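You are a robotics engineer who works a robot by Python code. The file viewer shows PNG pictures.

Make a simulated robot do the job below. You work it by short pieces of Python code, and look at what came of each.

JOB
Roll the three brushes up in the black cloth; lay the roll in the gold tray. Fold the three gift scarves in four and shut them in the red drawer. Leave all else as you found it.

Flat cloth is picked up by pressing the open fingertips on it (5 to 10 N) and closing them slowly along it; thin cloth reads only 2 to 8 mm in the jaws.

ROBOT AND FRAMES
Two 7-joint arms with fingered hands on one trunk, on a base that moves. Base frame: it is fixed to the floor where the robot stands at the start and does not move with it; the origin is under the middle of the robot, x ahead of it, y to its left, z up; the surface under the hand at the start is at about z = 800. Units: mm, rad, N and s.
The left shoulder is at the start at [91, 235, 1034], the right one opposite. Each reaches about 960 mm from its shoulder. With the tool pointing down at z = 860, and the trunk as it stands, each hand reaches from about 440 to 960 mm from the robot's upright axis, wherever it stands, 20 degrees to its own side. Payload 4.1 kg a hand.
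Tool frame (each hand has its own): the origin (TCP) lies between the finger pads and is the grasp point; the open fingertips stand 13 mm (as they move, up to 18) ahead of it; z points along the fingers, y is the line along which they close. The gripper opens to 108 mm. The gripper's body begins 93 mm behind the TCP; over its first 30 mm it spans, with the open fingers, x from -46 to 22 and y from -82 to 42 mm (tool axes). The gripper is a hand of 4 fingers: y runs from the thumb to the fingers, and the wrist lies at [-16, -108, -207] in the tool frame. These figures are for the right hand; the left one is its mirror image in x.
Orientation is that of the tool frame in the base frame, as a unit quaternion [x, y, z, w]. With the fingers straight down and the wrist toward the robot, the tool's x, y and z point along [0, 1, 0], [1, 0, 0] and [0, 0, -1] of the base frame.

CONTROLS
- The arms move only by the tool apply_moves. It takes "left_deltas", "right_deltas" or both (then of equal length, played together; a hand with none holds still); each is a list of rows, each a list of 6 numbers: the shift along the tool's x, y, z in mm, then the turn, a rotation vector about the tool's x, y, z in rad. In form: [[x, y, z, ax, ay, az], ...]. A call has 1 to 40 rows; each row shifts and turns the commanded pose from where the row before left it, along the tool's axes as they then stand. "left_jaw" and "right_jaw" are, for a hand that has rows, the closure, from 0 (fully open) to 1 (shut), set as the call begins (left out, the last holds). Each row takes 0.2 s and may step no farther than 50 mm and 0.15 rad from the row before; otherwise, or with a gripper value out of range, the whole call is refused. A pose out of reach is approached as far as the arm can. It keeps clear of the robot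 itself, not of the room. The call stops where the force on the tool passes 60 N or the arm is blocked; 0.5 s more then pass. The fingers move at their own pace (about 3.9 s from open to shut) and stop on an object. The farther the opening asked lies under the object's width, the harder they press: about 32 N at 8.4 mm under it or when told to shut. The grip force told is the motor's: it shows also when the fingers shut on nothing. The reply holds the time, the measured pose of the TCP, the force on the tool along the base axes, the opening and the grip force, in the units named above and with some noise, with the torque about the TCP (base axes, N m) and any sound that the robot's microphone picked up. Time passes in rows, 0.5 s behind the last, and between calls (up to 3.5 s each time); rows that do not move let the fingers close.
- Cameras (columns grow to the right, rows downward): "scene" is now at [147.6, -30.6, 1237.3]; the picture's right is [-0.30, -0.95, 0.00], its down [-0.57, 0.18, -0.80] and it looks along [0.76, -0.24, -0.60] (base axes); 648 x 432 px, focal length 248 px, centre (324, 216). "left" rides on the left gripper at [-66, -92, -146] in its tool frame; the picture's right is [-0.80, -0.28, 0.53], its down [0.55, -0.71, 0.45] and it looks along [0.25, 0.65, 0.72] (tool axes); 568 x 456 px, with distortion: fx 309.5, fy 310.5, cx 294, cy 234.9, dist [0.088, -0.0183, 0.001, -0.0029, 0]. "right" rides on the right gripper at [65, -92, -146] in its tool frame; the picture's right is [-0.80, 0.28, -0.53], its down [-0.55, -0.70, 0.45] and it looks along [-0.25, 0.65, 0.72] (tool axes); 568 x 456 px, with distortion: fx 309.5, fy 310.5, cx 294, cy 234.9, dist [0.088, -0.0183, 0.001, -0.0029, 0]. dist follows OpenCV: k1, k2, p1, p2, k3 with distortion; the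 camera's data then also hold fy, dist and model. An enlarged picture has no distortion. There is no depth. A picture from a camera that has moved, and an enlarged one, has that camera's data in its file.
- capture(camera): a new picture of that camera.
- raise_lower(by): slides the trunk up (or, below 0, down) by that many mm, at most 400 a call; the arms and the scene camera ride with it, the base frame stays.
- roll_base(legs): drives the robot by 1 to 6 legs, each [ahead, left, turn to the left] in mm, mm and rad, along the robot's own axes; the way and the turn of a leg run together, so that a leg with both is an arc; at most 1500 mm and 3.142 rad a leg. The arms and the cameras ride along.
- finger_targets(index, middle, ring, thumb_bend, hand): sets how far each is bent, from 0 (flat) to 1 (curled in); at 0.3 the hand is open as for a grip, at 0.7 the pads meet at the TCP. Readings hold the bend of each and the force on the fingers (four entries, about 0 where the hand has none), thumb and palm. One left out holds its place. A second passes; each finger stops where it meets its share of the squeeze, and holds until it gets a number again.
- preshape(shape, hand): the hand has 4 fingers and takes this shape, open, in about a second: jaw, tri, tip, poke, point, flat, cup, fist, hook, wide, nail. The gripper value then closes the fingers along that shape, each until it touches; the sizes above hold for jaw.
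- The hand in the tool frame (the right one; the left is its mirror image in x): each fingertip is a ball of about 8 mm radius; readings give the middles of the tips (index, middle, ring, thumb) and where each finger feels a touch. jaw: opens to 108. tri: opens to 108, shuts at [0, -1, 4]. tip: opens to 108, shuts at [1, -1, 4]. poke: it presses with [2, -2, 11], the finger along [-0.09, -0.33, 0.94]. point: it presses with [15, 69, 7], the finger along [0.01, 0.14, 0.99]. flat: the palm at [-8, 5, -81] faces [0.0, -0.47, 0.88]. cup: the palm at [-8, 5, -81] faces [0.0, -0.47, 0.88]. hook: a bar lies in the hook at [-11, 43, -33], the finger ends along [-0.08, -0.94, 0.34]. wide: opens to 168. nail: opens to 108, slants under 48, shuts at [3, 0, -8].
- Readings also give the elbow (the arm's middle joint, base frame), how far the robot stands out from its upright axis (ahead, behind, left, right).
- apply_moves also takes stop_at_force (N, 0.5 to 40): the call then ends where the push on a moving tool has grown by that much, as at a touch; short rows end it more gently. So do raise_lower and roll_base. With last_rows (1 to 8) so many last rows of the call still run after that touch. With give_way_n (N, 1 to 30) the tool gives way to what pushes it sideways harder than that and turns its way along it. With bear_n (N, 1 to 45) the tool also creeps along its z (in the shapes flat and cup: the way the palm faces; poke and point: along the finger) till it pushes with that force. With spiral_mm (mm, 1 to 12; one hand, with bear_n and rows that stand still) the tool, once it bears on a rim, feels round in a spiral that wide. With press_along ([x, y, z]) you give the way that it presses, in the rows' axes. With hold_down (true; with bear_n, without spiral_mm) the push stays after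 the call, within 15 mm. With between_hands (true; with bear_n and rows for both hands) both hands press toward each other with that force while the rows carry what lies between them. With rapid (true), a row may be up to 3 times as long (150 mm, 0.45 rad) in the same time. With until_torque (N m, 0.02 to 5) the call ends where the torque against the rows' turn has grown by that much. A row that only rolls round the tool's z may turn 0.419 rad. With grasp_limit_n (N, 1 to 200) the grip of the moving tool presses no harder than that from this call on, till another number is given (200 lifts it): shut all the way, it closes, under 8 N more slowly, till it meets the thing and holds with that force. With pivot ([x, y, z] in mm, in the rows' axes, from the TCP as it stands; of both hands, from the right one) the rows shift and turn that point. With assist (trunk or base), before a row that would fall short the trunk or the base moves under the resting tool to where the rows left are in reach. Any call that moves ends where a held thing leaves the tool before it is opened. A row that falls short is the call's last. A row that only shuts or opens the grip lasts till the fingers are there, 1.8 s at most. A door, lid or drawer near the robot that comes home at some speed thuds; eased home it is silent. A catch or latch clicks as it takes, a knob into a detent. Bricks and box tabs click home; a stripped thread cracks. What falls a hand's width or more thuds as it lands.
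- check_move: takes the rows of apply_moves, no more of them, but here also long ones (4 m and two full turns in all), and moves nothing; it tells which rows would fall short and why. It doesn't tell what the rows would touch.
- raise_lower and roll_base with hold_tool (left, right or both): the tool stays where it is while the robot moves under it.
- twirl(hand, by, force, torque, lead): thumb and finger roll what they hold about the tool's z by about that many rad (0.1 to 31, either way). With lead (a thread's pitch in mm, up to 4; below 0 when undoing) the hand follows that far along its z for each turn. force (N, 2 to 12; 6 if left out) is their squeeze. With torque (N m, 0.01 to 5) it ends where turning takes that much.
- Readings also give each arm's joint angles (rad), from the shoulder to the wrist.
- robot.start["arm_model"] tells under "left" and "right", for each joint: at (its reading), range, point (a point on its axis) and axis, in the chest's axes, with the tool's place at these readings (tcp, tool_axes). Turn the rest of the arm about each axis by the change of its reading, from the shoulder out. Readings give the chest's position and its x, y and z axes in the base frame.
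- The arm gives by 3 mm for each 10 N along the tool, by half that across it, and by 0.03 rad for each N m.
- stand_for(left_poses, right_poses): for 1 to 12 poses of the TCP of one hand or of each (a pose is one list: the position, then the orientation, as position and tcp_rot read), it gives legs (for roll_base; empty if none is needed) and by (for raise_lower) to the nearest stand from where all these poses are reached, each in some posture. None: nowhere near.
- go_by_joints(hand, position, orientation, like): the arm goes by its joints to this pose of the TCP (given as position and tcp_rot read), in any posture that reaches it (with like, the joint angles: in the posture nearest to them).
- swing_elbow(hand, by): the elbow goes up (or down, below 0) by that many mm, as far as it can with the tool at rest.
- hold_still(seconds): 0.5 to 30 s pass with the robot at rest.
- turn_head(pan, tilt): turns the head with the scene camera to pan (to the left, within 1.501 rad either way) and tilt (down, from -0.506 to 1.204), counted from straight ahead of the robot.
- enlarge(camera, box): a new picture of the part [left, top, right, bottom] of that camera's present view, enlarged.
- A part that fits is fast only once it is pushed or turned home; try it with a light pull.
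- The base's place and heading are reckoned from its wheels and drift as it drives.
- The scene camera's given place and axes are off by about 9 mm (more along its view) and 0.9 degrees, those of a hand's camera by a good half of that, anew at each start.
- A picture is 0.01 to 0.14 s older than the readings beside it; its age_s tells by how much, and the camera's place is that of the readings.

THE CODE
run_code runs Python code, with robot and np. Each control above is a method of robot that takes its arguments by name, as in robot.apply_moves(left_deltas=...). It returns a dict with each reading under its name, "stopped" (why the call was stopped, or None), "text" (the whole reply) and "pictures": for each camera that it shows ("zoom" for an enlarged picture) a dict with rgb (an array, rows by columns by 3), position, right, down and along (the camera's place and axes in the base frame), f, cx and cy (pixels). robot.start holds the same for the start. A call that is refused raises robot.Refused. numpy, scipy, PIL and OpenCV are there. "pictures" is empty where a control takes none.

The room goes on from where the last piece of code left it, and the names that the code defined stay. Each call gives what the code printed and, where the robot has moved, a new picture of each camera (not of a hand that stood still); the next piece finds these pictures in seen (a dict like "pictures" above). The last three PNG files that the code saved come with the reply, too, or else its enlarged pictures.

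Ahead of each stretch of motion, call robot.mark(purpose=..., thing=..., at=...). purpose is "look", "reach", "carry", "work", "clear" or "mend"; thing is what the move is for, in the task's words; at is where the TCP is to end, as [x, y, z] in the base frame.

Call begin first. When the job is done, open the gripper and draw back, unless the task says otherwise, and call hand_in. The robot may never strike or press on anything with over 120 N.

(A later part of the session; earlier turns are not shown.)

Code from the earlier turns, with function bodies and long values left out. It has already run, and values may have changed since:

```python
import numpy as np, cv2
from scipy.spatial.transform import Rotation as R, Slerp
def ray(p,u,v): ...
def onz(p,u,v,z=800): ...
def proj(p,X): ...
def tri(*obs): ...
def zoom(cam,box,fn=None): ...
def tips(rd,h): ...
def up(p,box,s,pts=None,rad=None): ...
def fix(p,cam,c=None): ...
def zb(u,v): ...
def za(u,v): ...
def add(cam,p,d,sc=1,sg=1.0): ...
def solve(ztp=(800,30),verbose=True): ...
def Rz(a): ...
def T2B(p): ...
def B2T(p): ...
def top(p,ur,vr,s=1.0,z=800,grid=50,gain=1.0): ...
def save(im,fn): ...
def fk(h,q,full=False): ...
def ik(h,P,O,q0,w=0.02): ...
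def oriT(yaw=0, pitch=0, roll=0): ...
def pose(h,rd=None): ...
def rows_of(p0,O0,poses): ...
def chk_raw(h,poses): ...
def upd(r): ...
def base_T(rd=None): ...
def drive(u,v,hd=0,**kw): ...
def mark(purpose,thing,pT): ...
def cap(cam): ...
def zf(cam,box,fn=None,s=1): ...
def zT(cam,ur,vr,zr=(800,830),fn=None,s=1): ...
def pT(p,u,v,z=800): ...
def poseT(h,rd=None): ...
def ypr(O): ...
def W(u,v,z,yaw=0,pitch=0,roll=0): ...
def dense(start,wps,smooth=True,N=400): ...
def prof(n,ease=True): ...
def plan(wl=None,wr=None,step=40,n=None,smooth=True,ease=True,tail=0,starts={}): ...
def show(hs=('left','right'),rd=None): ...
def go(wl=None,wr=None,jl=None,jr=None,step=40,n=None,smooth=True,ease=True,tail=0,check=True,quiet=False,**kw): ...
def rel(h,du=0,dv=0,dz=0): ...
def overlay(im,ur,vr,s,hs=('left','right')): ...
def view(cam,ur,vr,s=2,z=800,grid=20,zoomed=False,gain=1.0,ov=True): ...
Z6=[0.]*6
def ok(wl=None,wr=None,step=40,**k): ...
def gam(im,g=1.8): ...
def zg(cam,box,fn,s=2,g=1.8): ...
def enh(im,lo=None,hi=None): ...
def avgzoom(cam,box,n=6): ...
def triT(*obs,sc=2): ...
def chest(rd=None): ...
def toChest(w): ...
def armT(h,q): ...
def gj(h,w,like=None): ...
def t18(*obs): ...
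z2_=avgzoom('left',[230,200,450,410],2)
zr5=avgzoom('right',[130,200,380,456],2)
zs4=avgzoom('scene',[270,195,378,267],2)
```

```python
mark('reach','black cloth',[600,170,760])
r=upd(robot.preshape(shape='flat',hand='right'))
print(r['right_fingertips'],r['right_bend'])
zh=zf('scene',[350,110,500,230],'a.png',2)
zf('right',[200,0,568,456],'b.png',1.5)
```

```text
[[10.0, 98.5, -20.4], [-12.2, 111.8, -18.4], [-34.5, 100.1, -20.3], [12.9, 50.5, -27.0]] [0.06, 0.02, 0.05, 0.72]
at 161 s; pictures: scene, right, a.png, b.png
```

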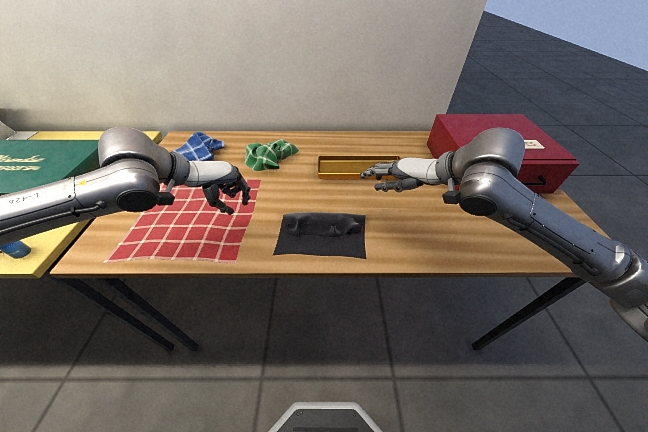

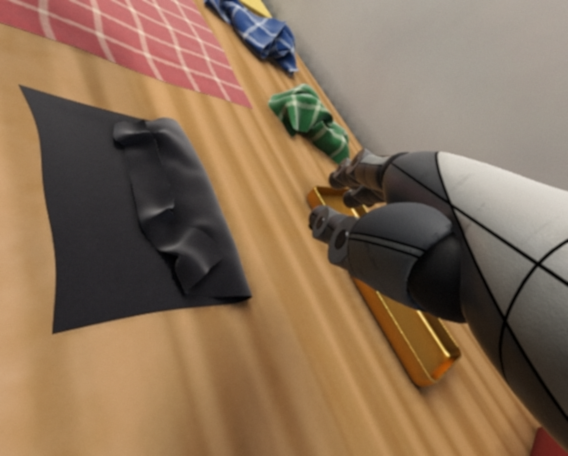

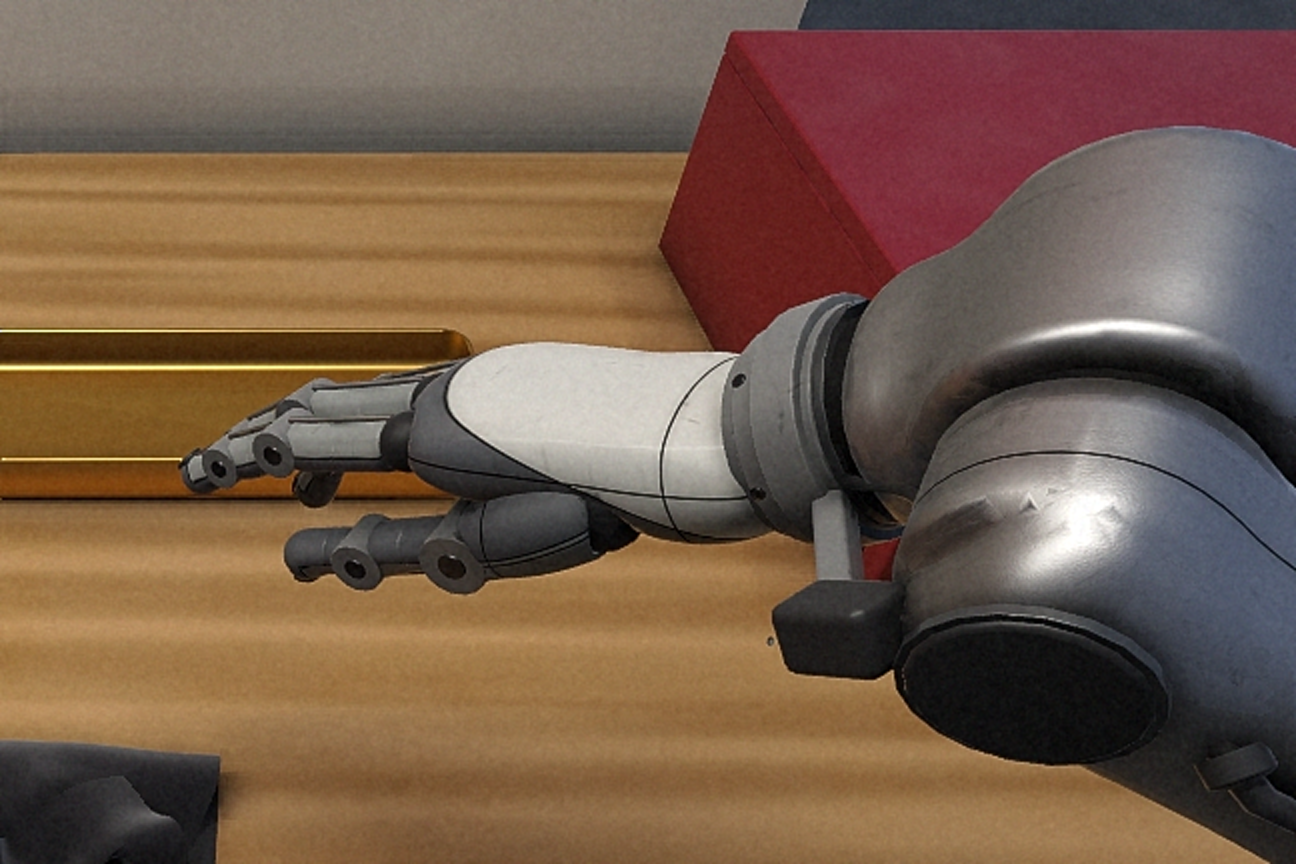

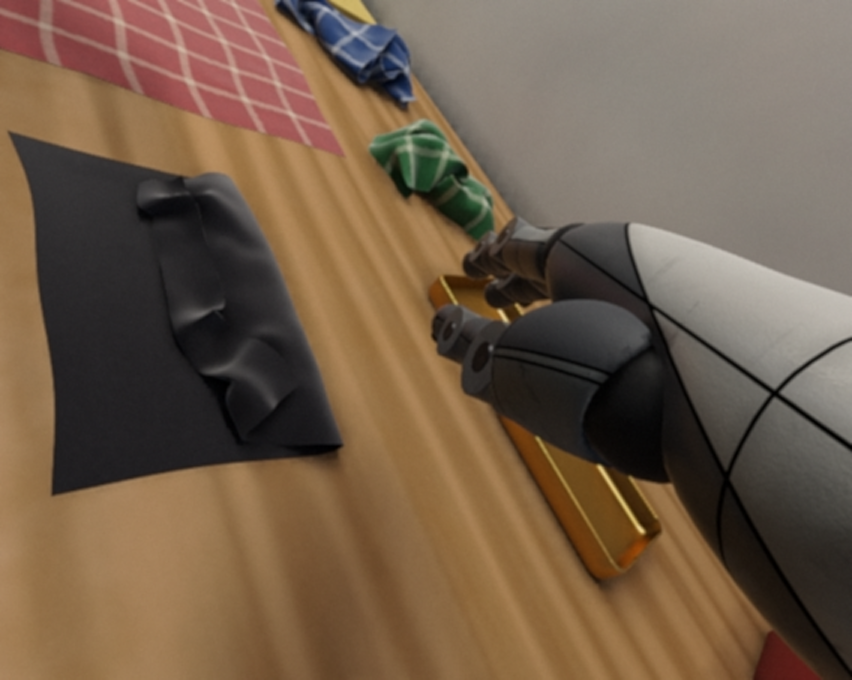

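```python
zh2=zf('right',[260,150,500,350],'b.png',2)
zh3=zf('left',[380,0,568,150],'c.png',2)
def toTool(h,XB):
    p,O=pose(h);return O.T@(XB-p)
zb_=zf('right',[200,0,568,456])
nn=np.array([0,-.47,.88]);al=np.array([0,.88,.47])
for nm,a,b in [('dist',(357,568),(450,327)),('prox',(451,566),(481,357))]:
    Xx,e=tri((zh,a[0]/2,a[1]/2),(zb_,b[0]/1.5,b[1]/1.5));t=toTool('right',Xx);print(nm,t,e,t@al,t@nn)
# points of the scene picture on the tool plane x=const
def onToolX(p,u,v,x):
    o,d=ray(p,u,v);P,O=pose('right');o=O.T@(o-P);d=O.T@d;return o+d*(x-o[0])/d[0]
for nm,u,v,x in [('tip',303,552,13),('dist',357,568,24),('prox',451,566,26),('base mid',540,535,12),('base bottom',540,577,14),('idx dist',218,468,19),('idx prox',271,455,20),('idx knuckle',397,440,10)]:
    t=onToolX(zh,u/2,v/2,x);print(nm,np.round(t),round(t@al),round(t@nn))
```

```text
dist [ 21.42   24.662 -39.459] [1.7, 1.7] 3.1565757504547425 -46.31508362741343
prox [ 19.811  -1.78  -62.02 ] [1.4, 1.4] -30.71583247653775 -53.74067468805557
tip [ 13.  47. -20.] 32 -39
dist [ 24.  23. -40.] 2 -46
prox [ 26.  -4. -66.] -34 -56
base mid [ 12. -19. -83.] -56 -65
base bottom [ 14. -26. -72.] -57 -52
idx dist [ 19.  84. -33.] 59 -68
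idx prox [ 20.  68. -53.] 35 -78
idx knuckle [ 10.  34. -79.] -7 -86
at 161 s; pictures: b.png, c.png
```

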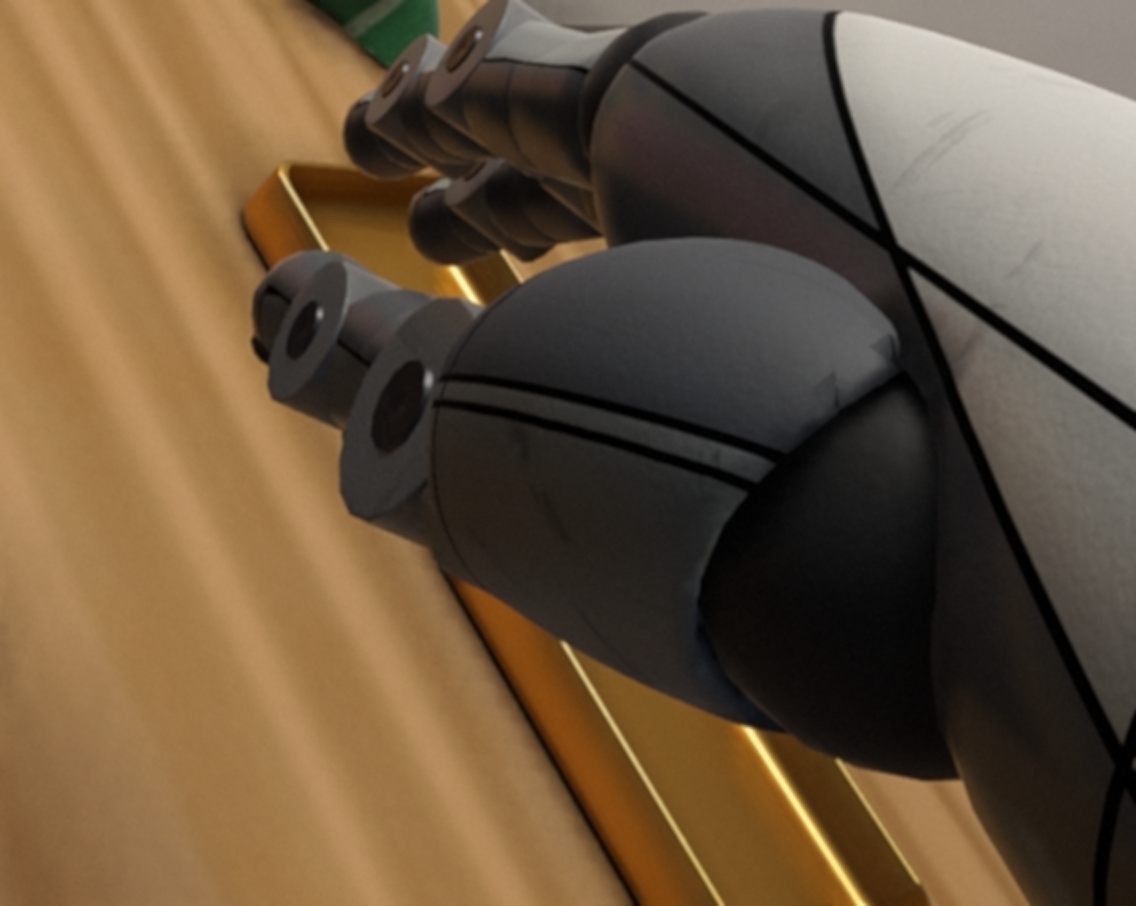

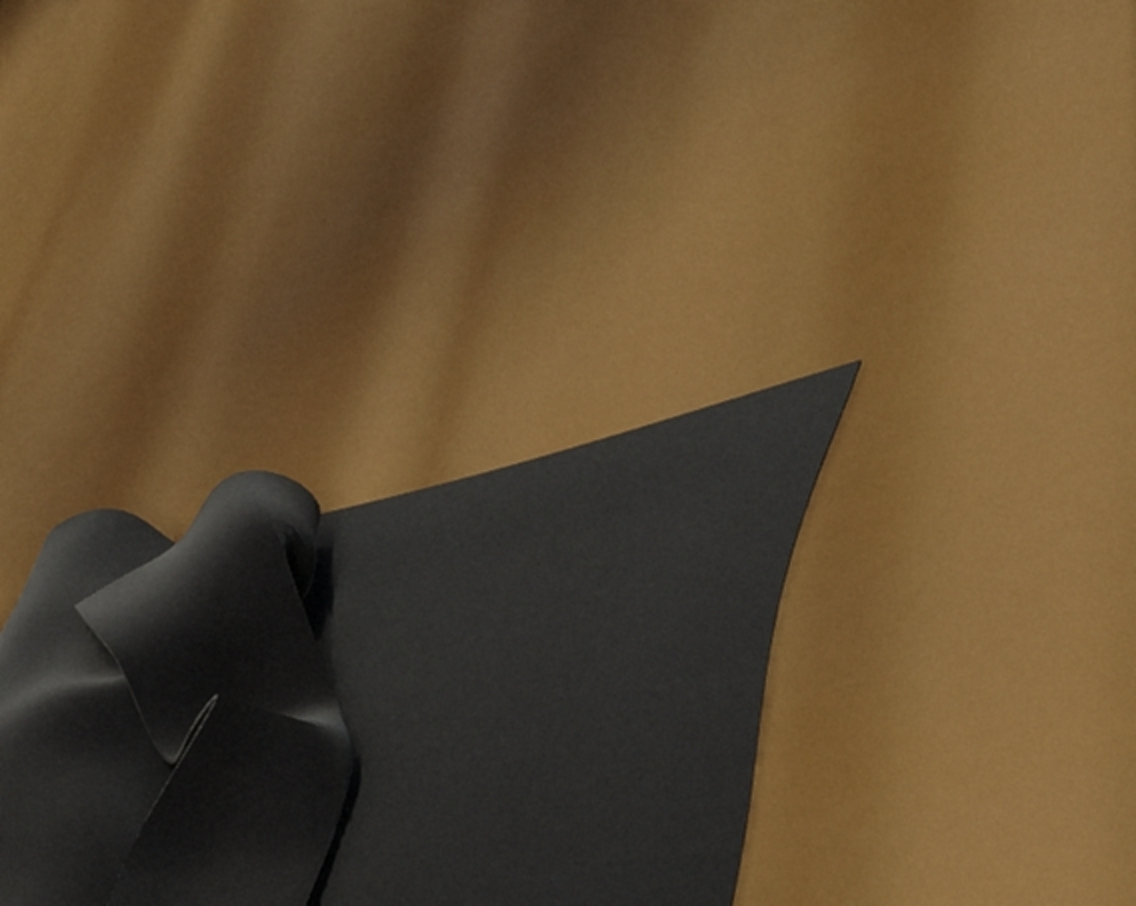

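```python
mark('reach','black cloth',[535,110,830])
upd(robot.preshape(shape='tip',hand='right'))
wl=[W(550,310,860,-80,3,20),W(540,290,832,-90,3,28)];wr=[W(545,90,865,80,3,-20),W(530,110,832,90,3,-28)]
print(ok(wl+[W(600,275,900,-90,3,0),W(690,275,820,-90,3,-40)],wr+[W(600,125,900,90,3,0),W(690,125,820,90,3,40)]))
r=go(wl,wr,jl=.73,jr=.73,step=25,tail=2)
print(r['left_fingertips'],r['right_fingertips'])
save(np.hstack([view('left',(490,620),(230,350),5,801,10,True,gain=1.8),view('right',(490,620),(50,170),5,801,10,True,gain=1.8)]),'a.png')
save(view('scene',(490,730),(30,350),3,801,20,True,gain=1.9),'b.png')
```

```text
(False, 'left hand would fall short: row 18, 19 (row 18: the arm is stretched; short by 5.0 mm and 0.017 rad; the last pose is in reach with the trunk moved by -100.0 mm; with assist the robot looks for a plac')
left [540.5 289.8 831.6] ypr [-89.7   3.2  27.9] F [0.6 0.7 0.4] gap 28.4 grip 0.0 ff [0.0, 0.0, 0.0, 0.1, 0.1, 0.0] tipz [829.5 881.3 897.2 827.9]
right [530.3 110.  832.7] ypr [ 90.    3.2 -27.9] F [-0.9 -1.1  0.5] gap 28.8 grip 0.1 ff [0.0, 0.0, 0.0, 0.0, 0.1, 0.1] tipz [830.3 882.3 897.5 829.2]
[[-0.1, 21.9, 3.7], [9.7, -4.0, -51.4], [27.3, -8.0, -60.4], [0.6, -23.3, 3.0]] [[0.5, 21.8, 3.8], [-9.7, -4.4, -51.3], [-26.7, -8.5, -59.8], [-1.2, -23.3, 3.1]]
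at 166 s; pictures: scene, right, left, a.png, b.png
```

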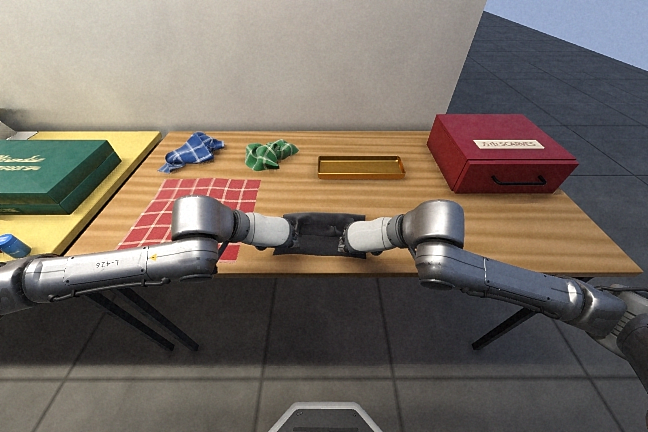

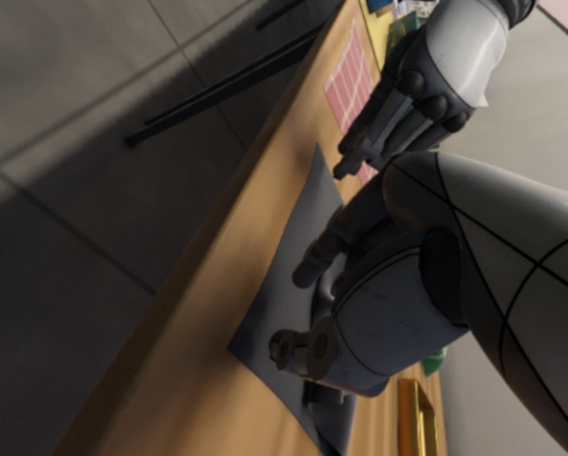

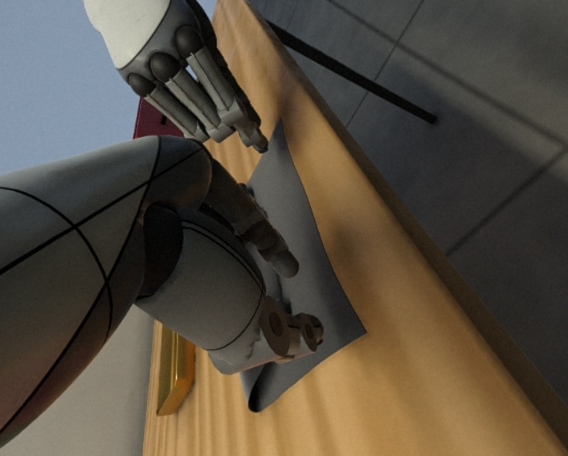

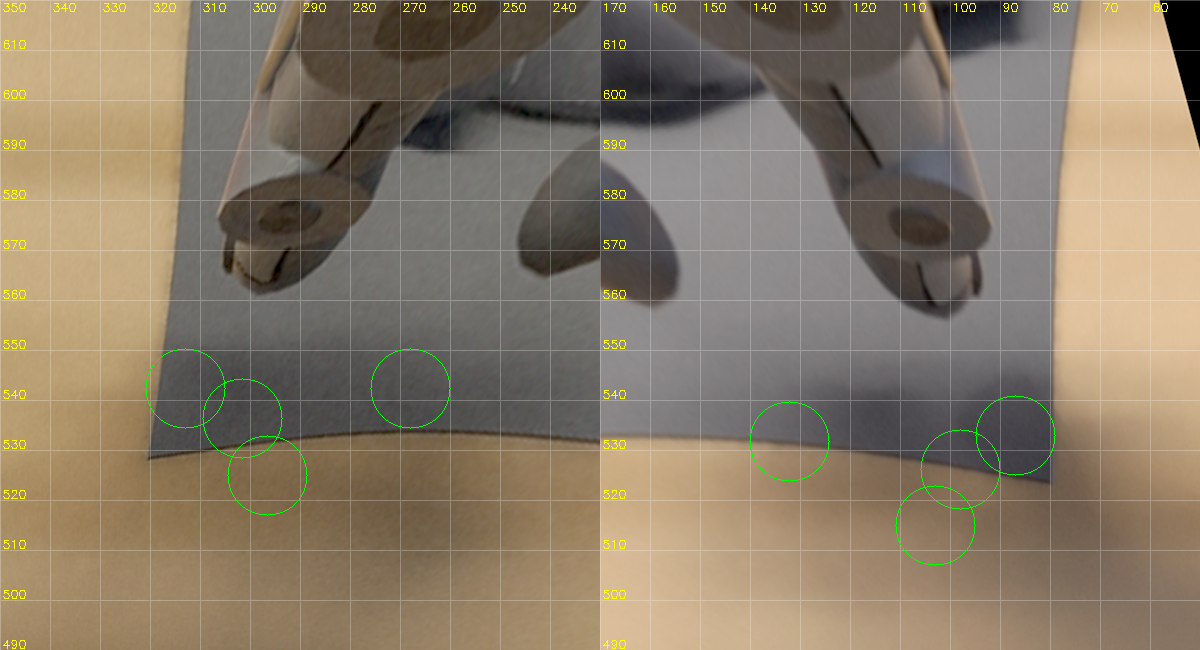

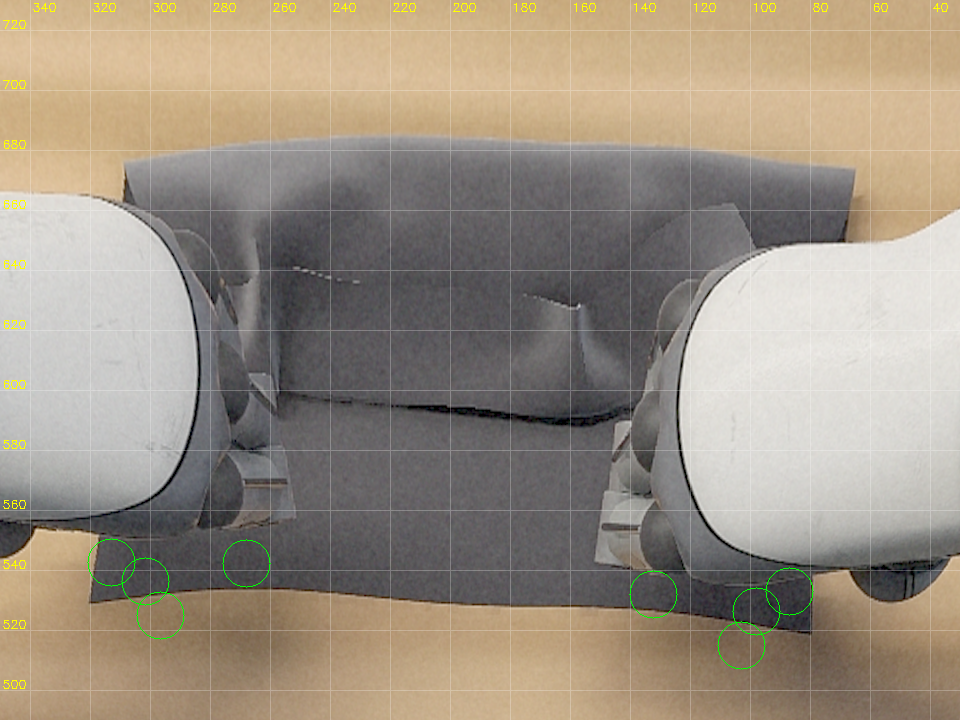

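```python
mark('reach','black cloth',[535,110,811])
go([W(539,290,816,-90,1.3,28)],[W(534.5,109,817,90,1.8,-28)],n=4,quiet=True)
r=go([W(539,290,809.5,-90,1.3,28)],[W(534.5,109,811,90,1.8,-28)],n=3,ease=False,tail=2)
print(r['left_fingertips'],r['right_fingertips'])
```

```text
left [539.3 289.5 812.5] ypr [-90.2   1.   28.4] F [-0.4 -0.7  7.2] gap 28.8 grip 0.1 ff [0.0, 0.1, 0.0, 0.0, 6.5, 0.0] tipz [809.6 862.3 878.5 809.8]
right [534.3 109.1 814.1] ypr [ 90.    1.6 -28.3] F [-1.3 -2.   8.3] gap 29.5 grip 0.1 ff [0.0, 0.0, 0.1, 0.2, 6.3, 0.0] tipz [811.1 863.7 879.1 811.3]
[[-0.1, 21.9, 3.7], [9.7, -4.0, -51.4], [27.3, -8.0, -60.4], [0.6, -23.3, 3.0]] [[0.5, 21.8, 3.8], [-9.7, -4.4, -51.3], [-26.7, -8.5, -59.8], [-1.2, -23.3, 3.1]]
at 168 s; pictures: scene, right, left
```

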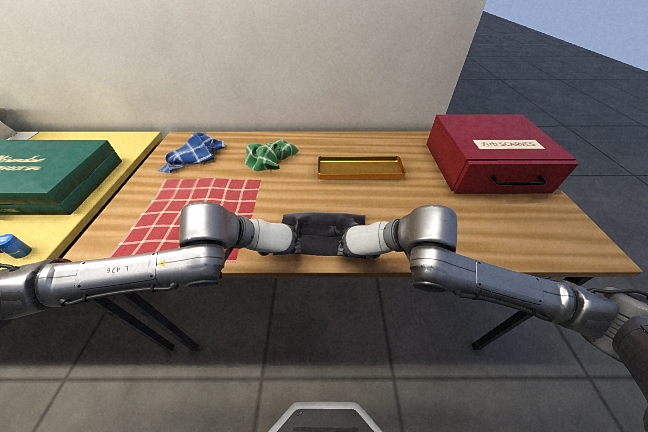

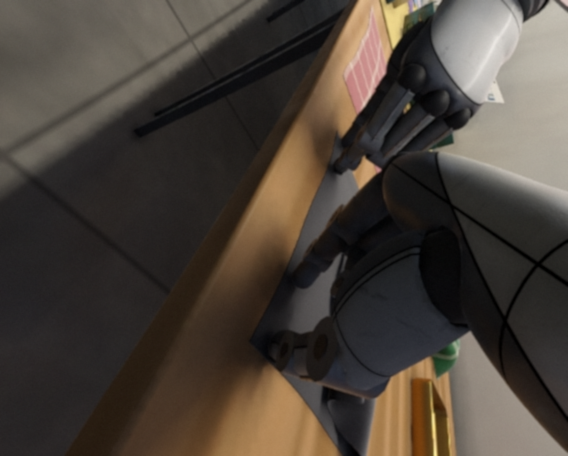

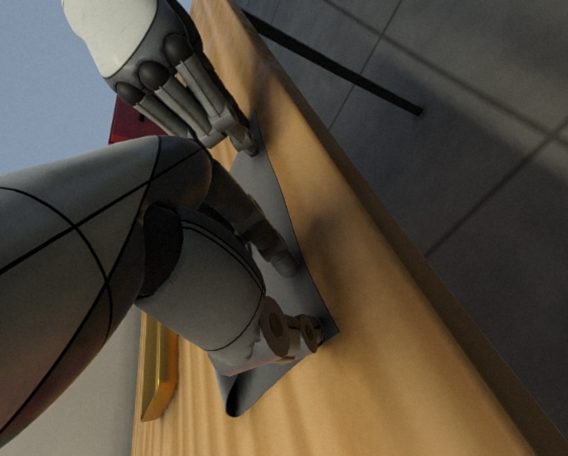

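```python
pl,_=poseT('left');pr,_=poseT('right')
r=go([W(pl[0],pl[1],pl[2]-1.0,-90,-2.5,28.4)],[W(pr[0],pr[1],pr[2]-0.8,90,-2,-28.3)],n=2,ease=False,tail=2)
r=go([rel('left',dv=-11)],[rel('right',dv=11)],jl=1,jr=1,n=5,ease=False,tail=3,grasp_limit_n=25)
print(r['left_fingertips'],r['right_fingertips'])
z2_=avgzoom('left',[230,200,450,410],2)
save(enh(cv2.resize(z2_['rgb'],None,fx=1.4,fy=1.4,interpolation=cv2.INTER_CUBIC),8,90),'c.png')
zr5=avgzoom('right',[150,200,380,410],2)
save(enh(cv2.resize(zr5['rgb'],None,fx=1.4,fy=1.4,interpolation=cv2.INTER_CUBIC),15,120),'b.png')
```

```text
left [538.6 288.6 813.1] ypr [-89.9  -1.6  28.3] F [ 1.   1.9 10.7] gap 26.6 grip 0.0 ff [10.2, 0.0, 0.0, 0.1, 0.0, 0.0] tipz [809.3 863.  879.4 811.4]
right [533.7 109.8 814.5] ypr [ 89.9  -1.2 -28.4] F [-1.6 -2.2 11.2] gap 27.7 grip 0.0 ff [9.3, 0.0, 0.1, 0.0, 0.1, 0.0] tipz [810.5 863.1 880.  812.8]
left [538.6 277.4 812.7] ypr [-89.8  -1.8  28.2] F [ 1.3 -3.   6.6] gap 0.0 grip 6.7 ff [9.8, 0.0, 0.0, 0.1, 0.1, 0.1] tipz [807.7 867.  882.7 809.6]
right [534.1 120.9 814.8] ypr [ 89.9  -1.3 -28.5] F [ 0.6  1.  10.5] gap 0.0 grip 3.3 ff [14.9, 0.1, 0.0, 0.1, 0.1, 0.1] tipz [810.2 869.3 885.6 813. ]
[[-3.1, 4.3, 3.9], [9.3, -4.4, -56.5], [26.4, -6.9, -65.1], [-1.3, -8.0, 3.1]] [[0.3, 6.6, 4.9], [-10.4, -4.2, -56.3], [-27.0, -6.7, -65.8], [1.7, -6.0, 1.3]]
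at 171 s; pictures: scene, right, left, c.png, b.png
```

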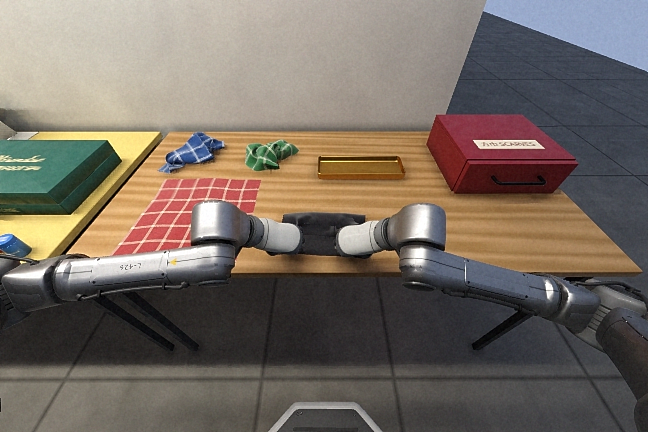

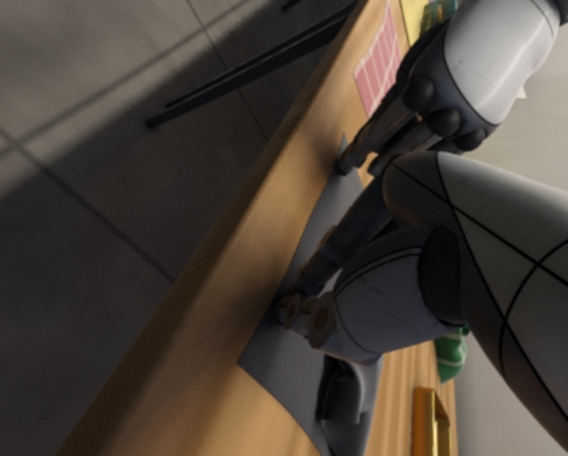

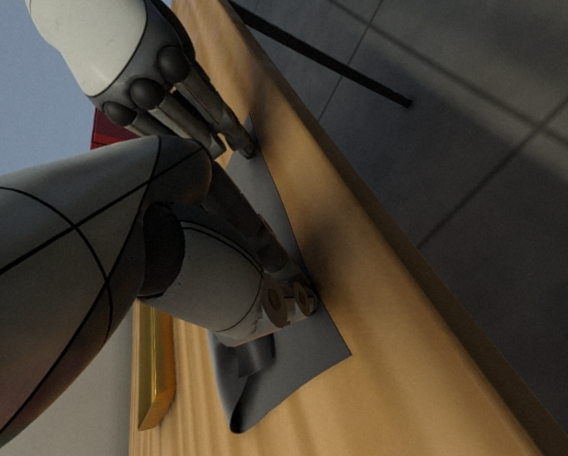

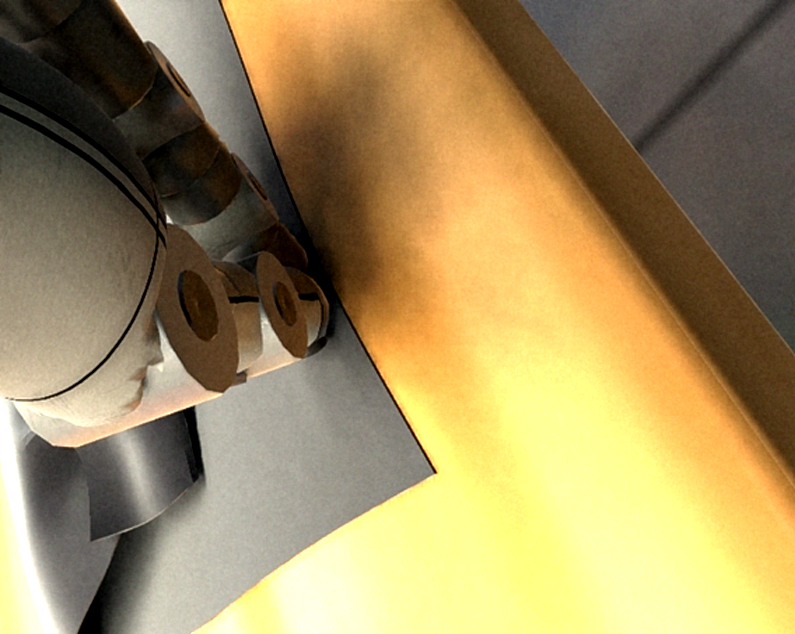

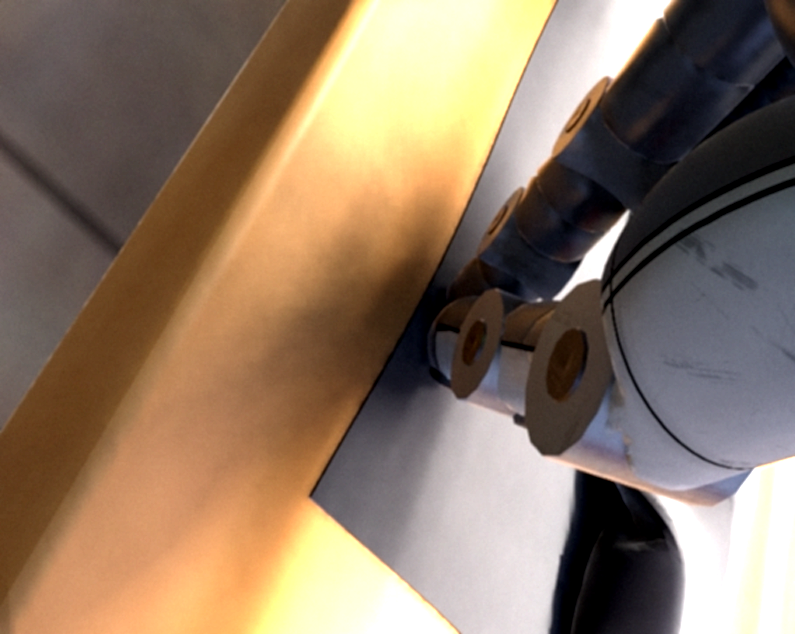

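```python
# track the commanded pose, so that pressing does not shift later targets
CMD={}
def cmdT(h): return CMD.get(h) or poseT(h)
mark('mend','black cloth',[535,110,812])
go([W(539,289,820,-90,1.3,28)],[W(534.5,110,822,90,1.8,-28)],jl=.73,jr=.73,n=6,quiet=True)
show()
r=go([W(539,289,810.3,-90,1.3,28)],[W(534.5,110,811.8,90,1.8,-28)],n=3,ease=False,tail=2)
print(r['left_fingertips'],r['right_fingertips'])
```

```text
left [539.5 289.6 815.7] ypr [-89.9   0.6  27.7] F [0.8 0.1 0.2] gap 30.4 grip 0.0 ff [0.0, 0.0, 0.0, 0.0, 0.0, 0.0] tipz [811.9 865.2 881.8 814. ]
right [534.1 108.7 817.5] ypr [ 89.9   1.4 -27.5] F [-1.3 -1.7  0.5] gap 28.8 grip 0.1 ff [0.1, 0.1, 0.1, 0.0, 0.0, 0.0] tipz [813.3 868.2 883.  815.4]
left [538.6 288.5 812.6] ypr [-90.5   1.4  28.3] F [0.7 1.4 7.9] gap 30.1 grip 0.0 ff [0.0, 0.1, 0.0, 0.0, 6.6, 0.0] tipz [809.1 861.9 878.6 809.8]
right [534.7 110.3 814.1] ypr [ 89.9   1.7 -28.1] F [-1.9 -2.4  7.4] gap 29.0 grip 0.0 ff [0.1, 0.0, 0.0, 0.1, 5.8, 0.0] tipz [810.1 864.6 879.5 811.9]
[[-0.2, 23.7, 4.5], [10.3, -4.7, -50.6], [27.4, -8.4, -60.4], [0.4, -22.9, 2.8]] [[0.1, 22.9, 5.3], [-10.5, -3.3, -51.8], [-26.3, -7.6, -60.4], [-1.5, -23.1, 2.5]]
at 175 s; pictures: scene, right, left
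```

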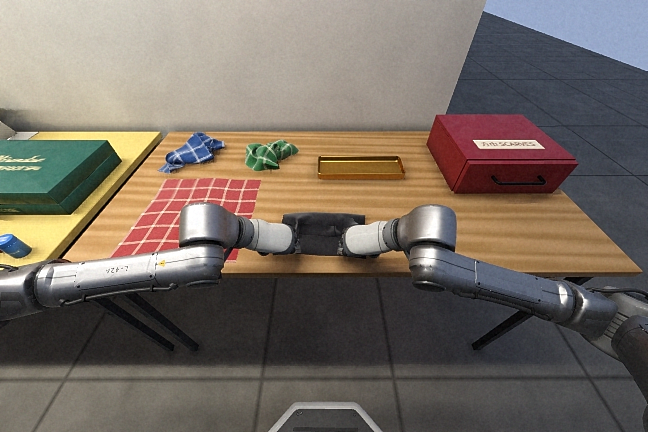

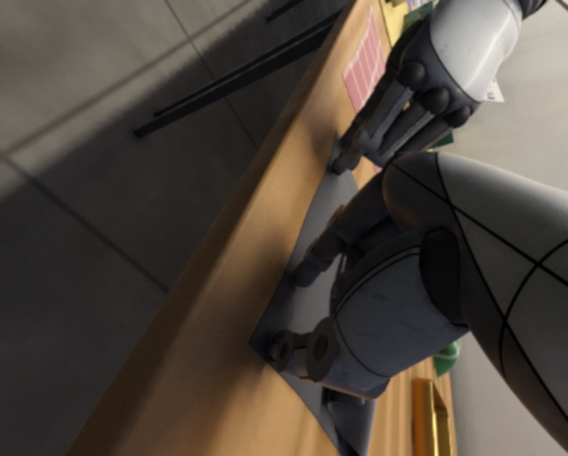

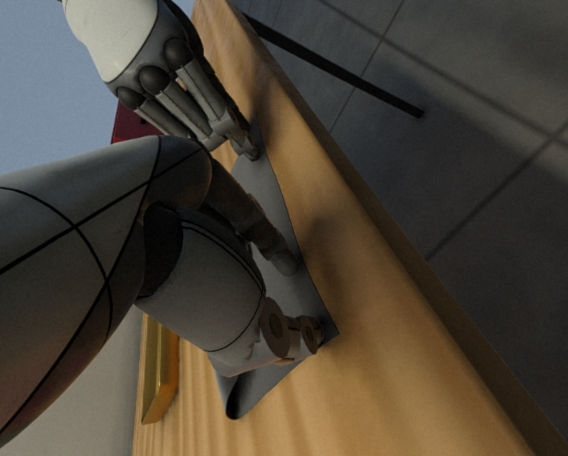

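```python
a=float(np.radians(1.1))
def turn_rows(h,axisT,ang,n=1):
    p,O=poseT(h);return [[0,0,0]+list(map(float,O.T@np.array(axisT)*ang/n))]*n
# less pitch: wrist goes inward; left about +u positive? find numerically
for h,y,ro in (('left',-90,28),('right',90,-28)):
    print(h,R.from_matrix(oriT(y,0,ro)@oriT(y,1,ro).T).as_rotvec(degrees=True))
r=upd(robot.apply_moves(left_deltas=turn_rows('left',[1,0,0],a)+[Z6]*2,right_deltas=turn_rows('right',[-1,0,0],a)+[Z6]*2));show()
```

```text
left [1. 0. 0.]
right [-1.  0. -0.]
left [538.3 288.1 812.5] ypr [-90.    0.5  28.5] F [0.2 1.2 5.4] gap 28.6 grip 0.0 ff [2.9, 0.0, 0.1, 0.0, 1.3, 0.1] tipz [808.9 861.8 878.6 809.9]
right [534.3 110.7 813.8] ypr [ 90.    0.7 -28.3] F [-0.7 -1.4  6.4] gap 28.6 grip 0.1 ff [2.9, 0.0, 0.0, 0.0, 2.8, 0.1] tipz [809.4 864.3 879.4 812. ]
at 176 s; pictures: scene
```

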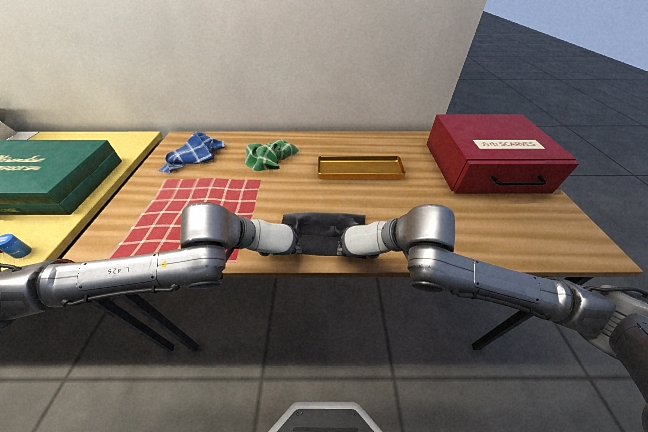

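```python
r=go([rel('left',dv=-10,dz=-.3)],[rel('right',dv=10,dz=-.3)],jl=1,jr=1,n=5,ease=False,tail=3,grasp_limit_n=25)
print(r['left_fingertips'],r['right_fingertips'])
z2_=avgzoom('left',[230,200,450,410],2)
save(enh(cv2.resize(z2_['rgb'],None,fx=1.4,fy=1.4,interpolation=cv2.INTER_CUBIC),8,90),'c.png')
zr5=avgzoom('right',[150,200,380,410],2)
save(enh(cv2.resize(zr5['rgb'],None,fx=1.4,fy=1.4,interpolation=cv2.INTER_CUBIC),15,120),'b.png')
```

```text
left [539.2 279.  813.4] ypr [-90.    0.2  28.7] F [-0.   2.1  8.2] gap 0.0 grip 10.5 ff [0.0, 0.0, 0.0, 0.0, 0.0, 0.0] tipz [809.2 865.7 882.2 809.2]
right [535.2 120.1 814.5] ypr [ 90.    0.5 -28.4] F [-1.3 -3.8  7. ] gap 0.0 grip 2.8 ff [0.0, 0.1, 0.0, 0.0, 0.1, 0.0] tipz [810.3 868.9 884.6 811.1]
[[-3.0, 0.3, 3.2], [8.7, -3.9, -54.9], [26.7, -7.7, -63.9], [-0.9, -9.3, 4.2]] [[1.9, 0.7, 3.7], [-9.6, -3.7, -56.7], [-27.1, -7.3, -65.1], [1.3, -8.9, 3.1]]
at 178 s; pictures: scene, right, left, c.png, b.png
```

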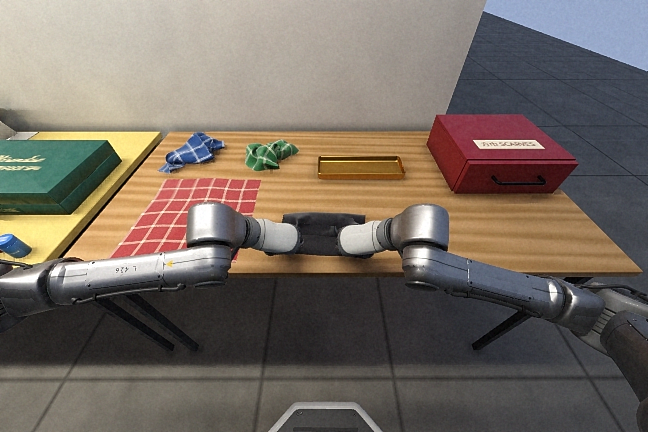

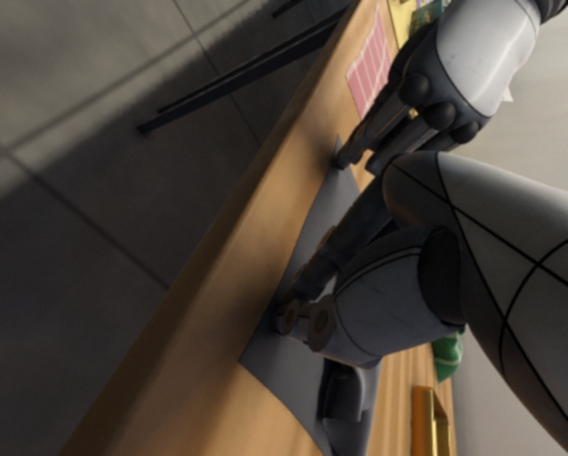

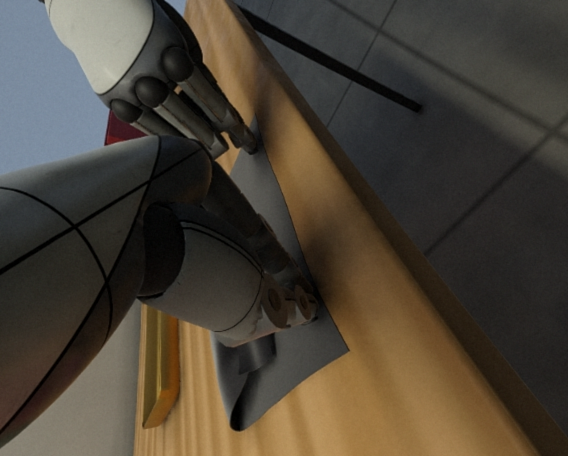

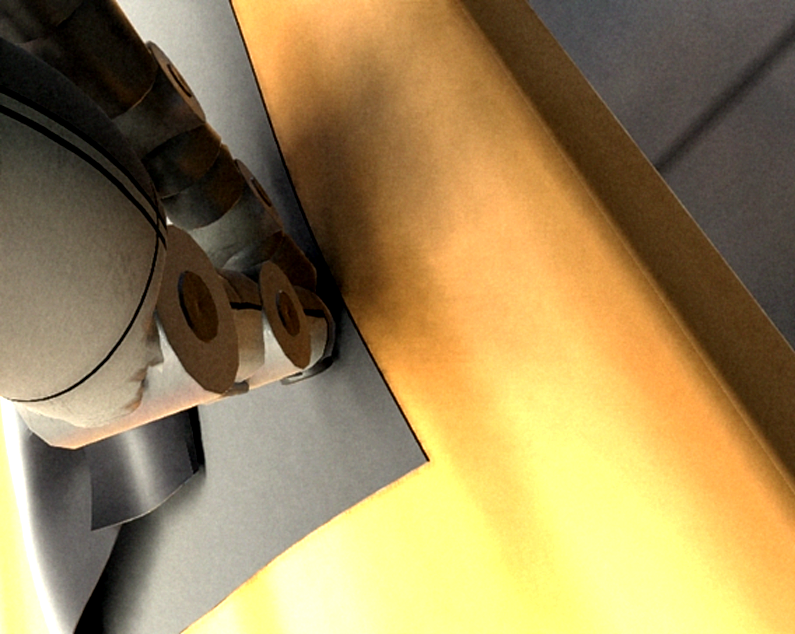

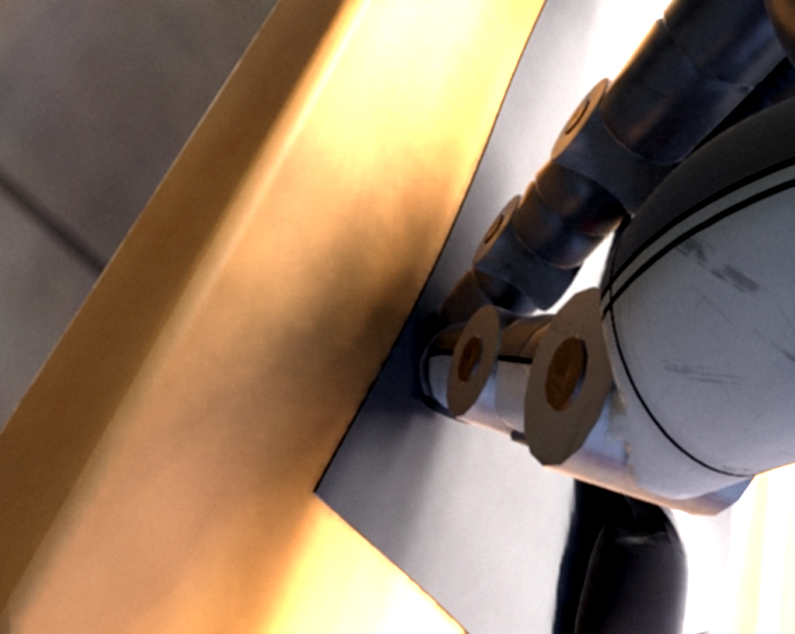

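```python
mark('mend','black cloth',[537,110,813])
go([W(540,286,826,-90,0.7,14),W(541,289,821,-90,0.7,0)],[W(536,113,828,90,1,-14),W(536.5,110,823,90,1,0)],jl=.72,jr=.72,n=8,tail=1,quiet=True)
show()
r=upd(robot.apply_moves(left_deltas=[Z6]*4,right_deltas=[Z6]*4,bear_n=6));show();print(r['left_fingertips'],r['right_fingertips'])
```

```text
left [540.4 289.  818.1] ypr [-90.1   1.2  -0.5] F [ 0.  -1.  -0.4] gap 34.3 grip 0.1 ff [0.0, 0.0, 0.0, 0.1, 0.0, 0.0] tipz [813.4 869.  876.9 814.3]
right [536.3 109.8 820.1] ypr [90.1  0.9  0.4] F [-1.3 -1.7 -0.6] gap 32.3 grip 0.1 ff [0.0, 0.0, 0.1, 0.0, 0.0, 0.0] tipz [815.4 871.9 880.  816.9]
left [540.7 288.4 810.7] ypr [-90.1   1.1  -0.5] F [-0.2  1.1 -0.7] gap 27.7 grip 0.0 ff [0.1, 0.0, 0.0, 0.0, 0.1, 0.1] tipz [811.9 865.  873.  812.3]
right [536.4 110.7 811.8] ypr [90.3  0.8  0.3] F [-2.3 -1.6  1.9] gap 27.5 grip 0.0 ff [0.0, 0.1, 0.1, 0.0, 0.0, 0.0] tipz [811.6 866.4 874.9 812.3]
[[-3.8, 6.5, -1.0], [8.8, -4.0, -54.5], [27.4, -6.5, -62.7], [-1.6, -7.0, -1.7]] [[1.9, 9.0, 0.3], [-8.7, -3.8, -54.7], [-26.2, -7.8, -63.4], [1.3, -11.0, -0.6]]
at 181 s; pictures: scene, right, left
```

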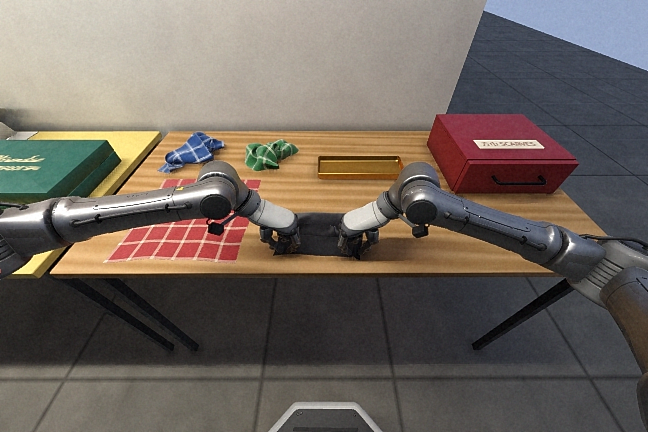

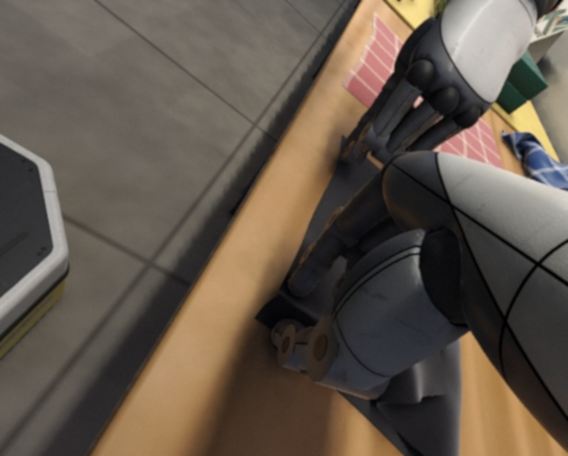

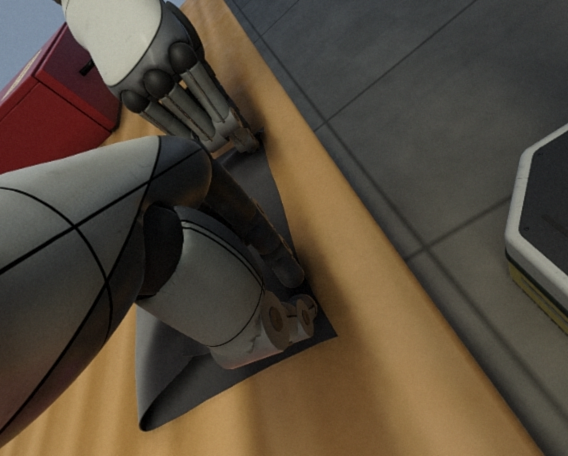

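```python
def pics(sb=[270,205,378,277],lb=[230,200,450,410],rb=[150,200,380,410]):
    if sb: save(enh(cv2.resize(avgzoom('scene',sb,2)['rgb'],None,fx=2,fy=2,interpolation=cv2.INTER_CUBIC),10,110),'a.png')
    ims=[]
    if lb: ims.append(enh(cv2.resize(avgzoom('left',lb,2)['rgb'],None,fx=1.25,fy=1.25,interpolation=cv2.INTER_CUBIC),8,80))
    if rb: ims.append(enh(cv2.resize(avgzoom('right',rb,2)['rgb'],None,fx=1.25,fy=1.25,interpolation=cv2.INTER_CUBIC),15,110))
    if ims: save(np.hstack(ims),'b.png')
pics()
```

```text
at 182 s; pictures: a.png, b.png
```

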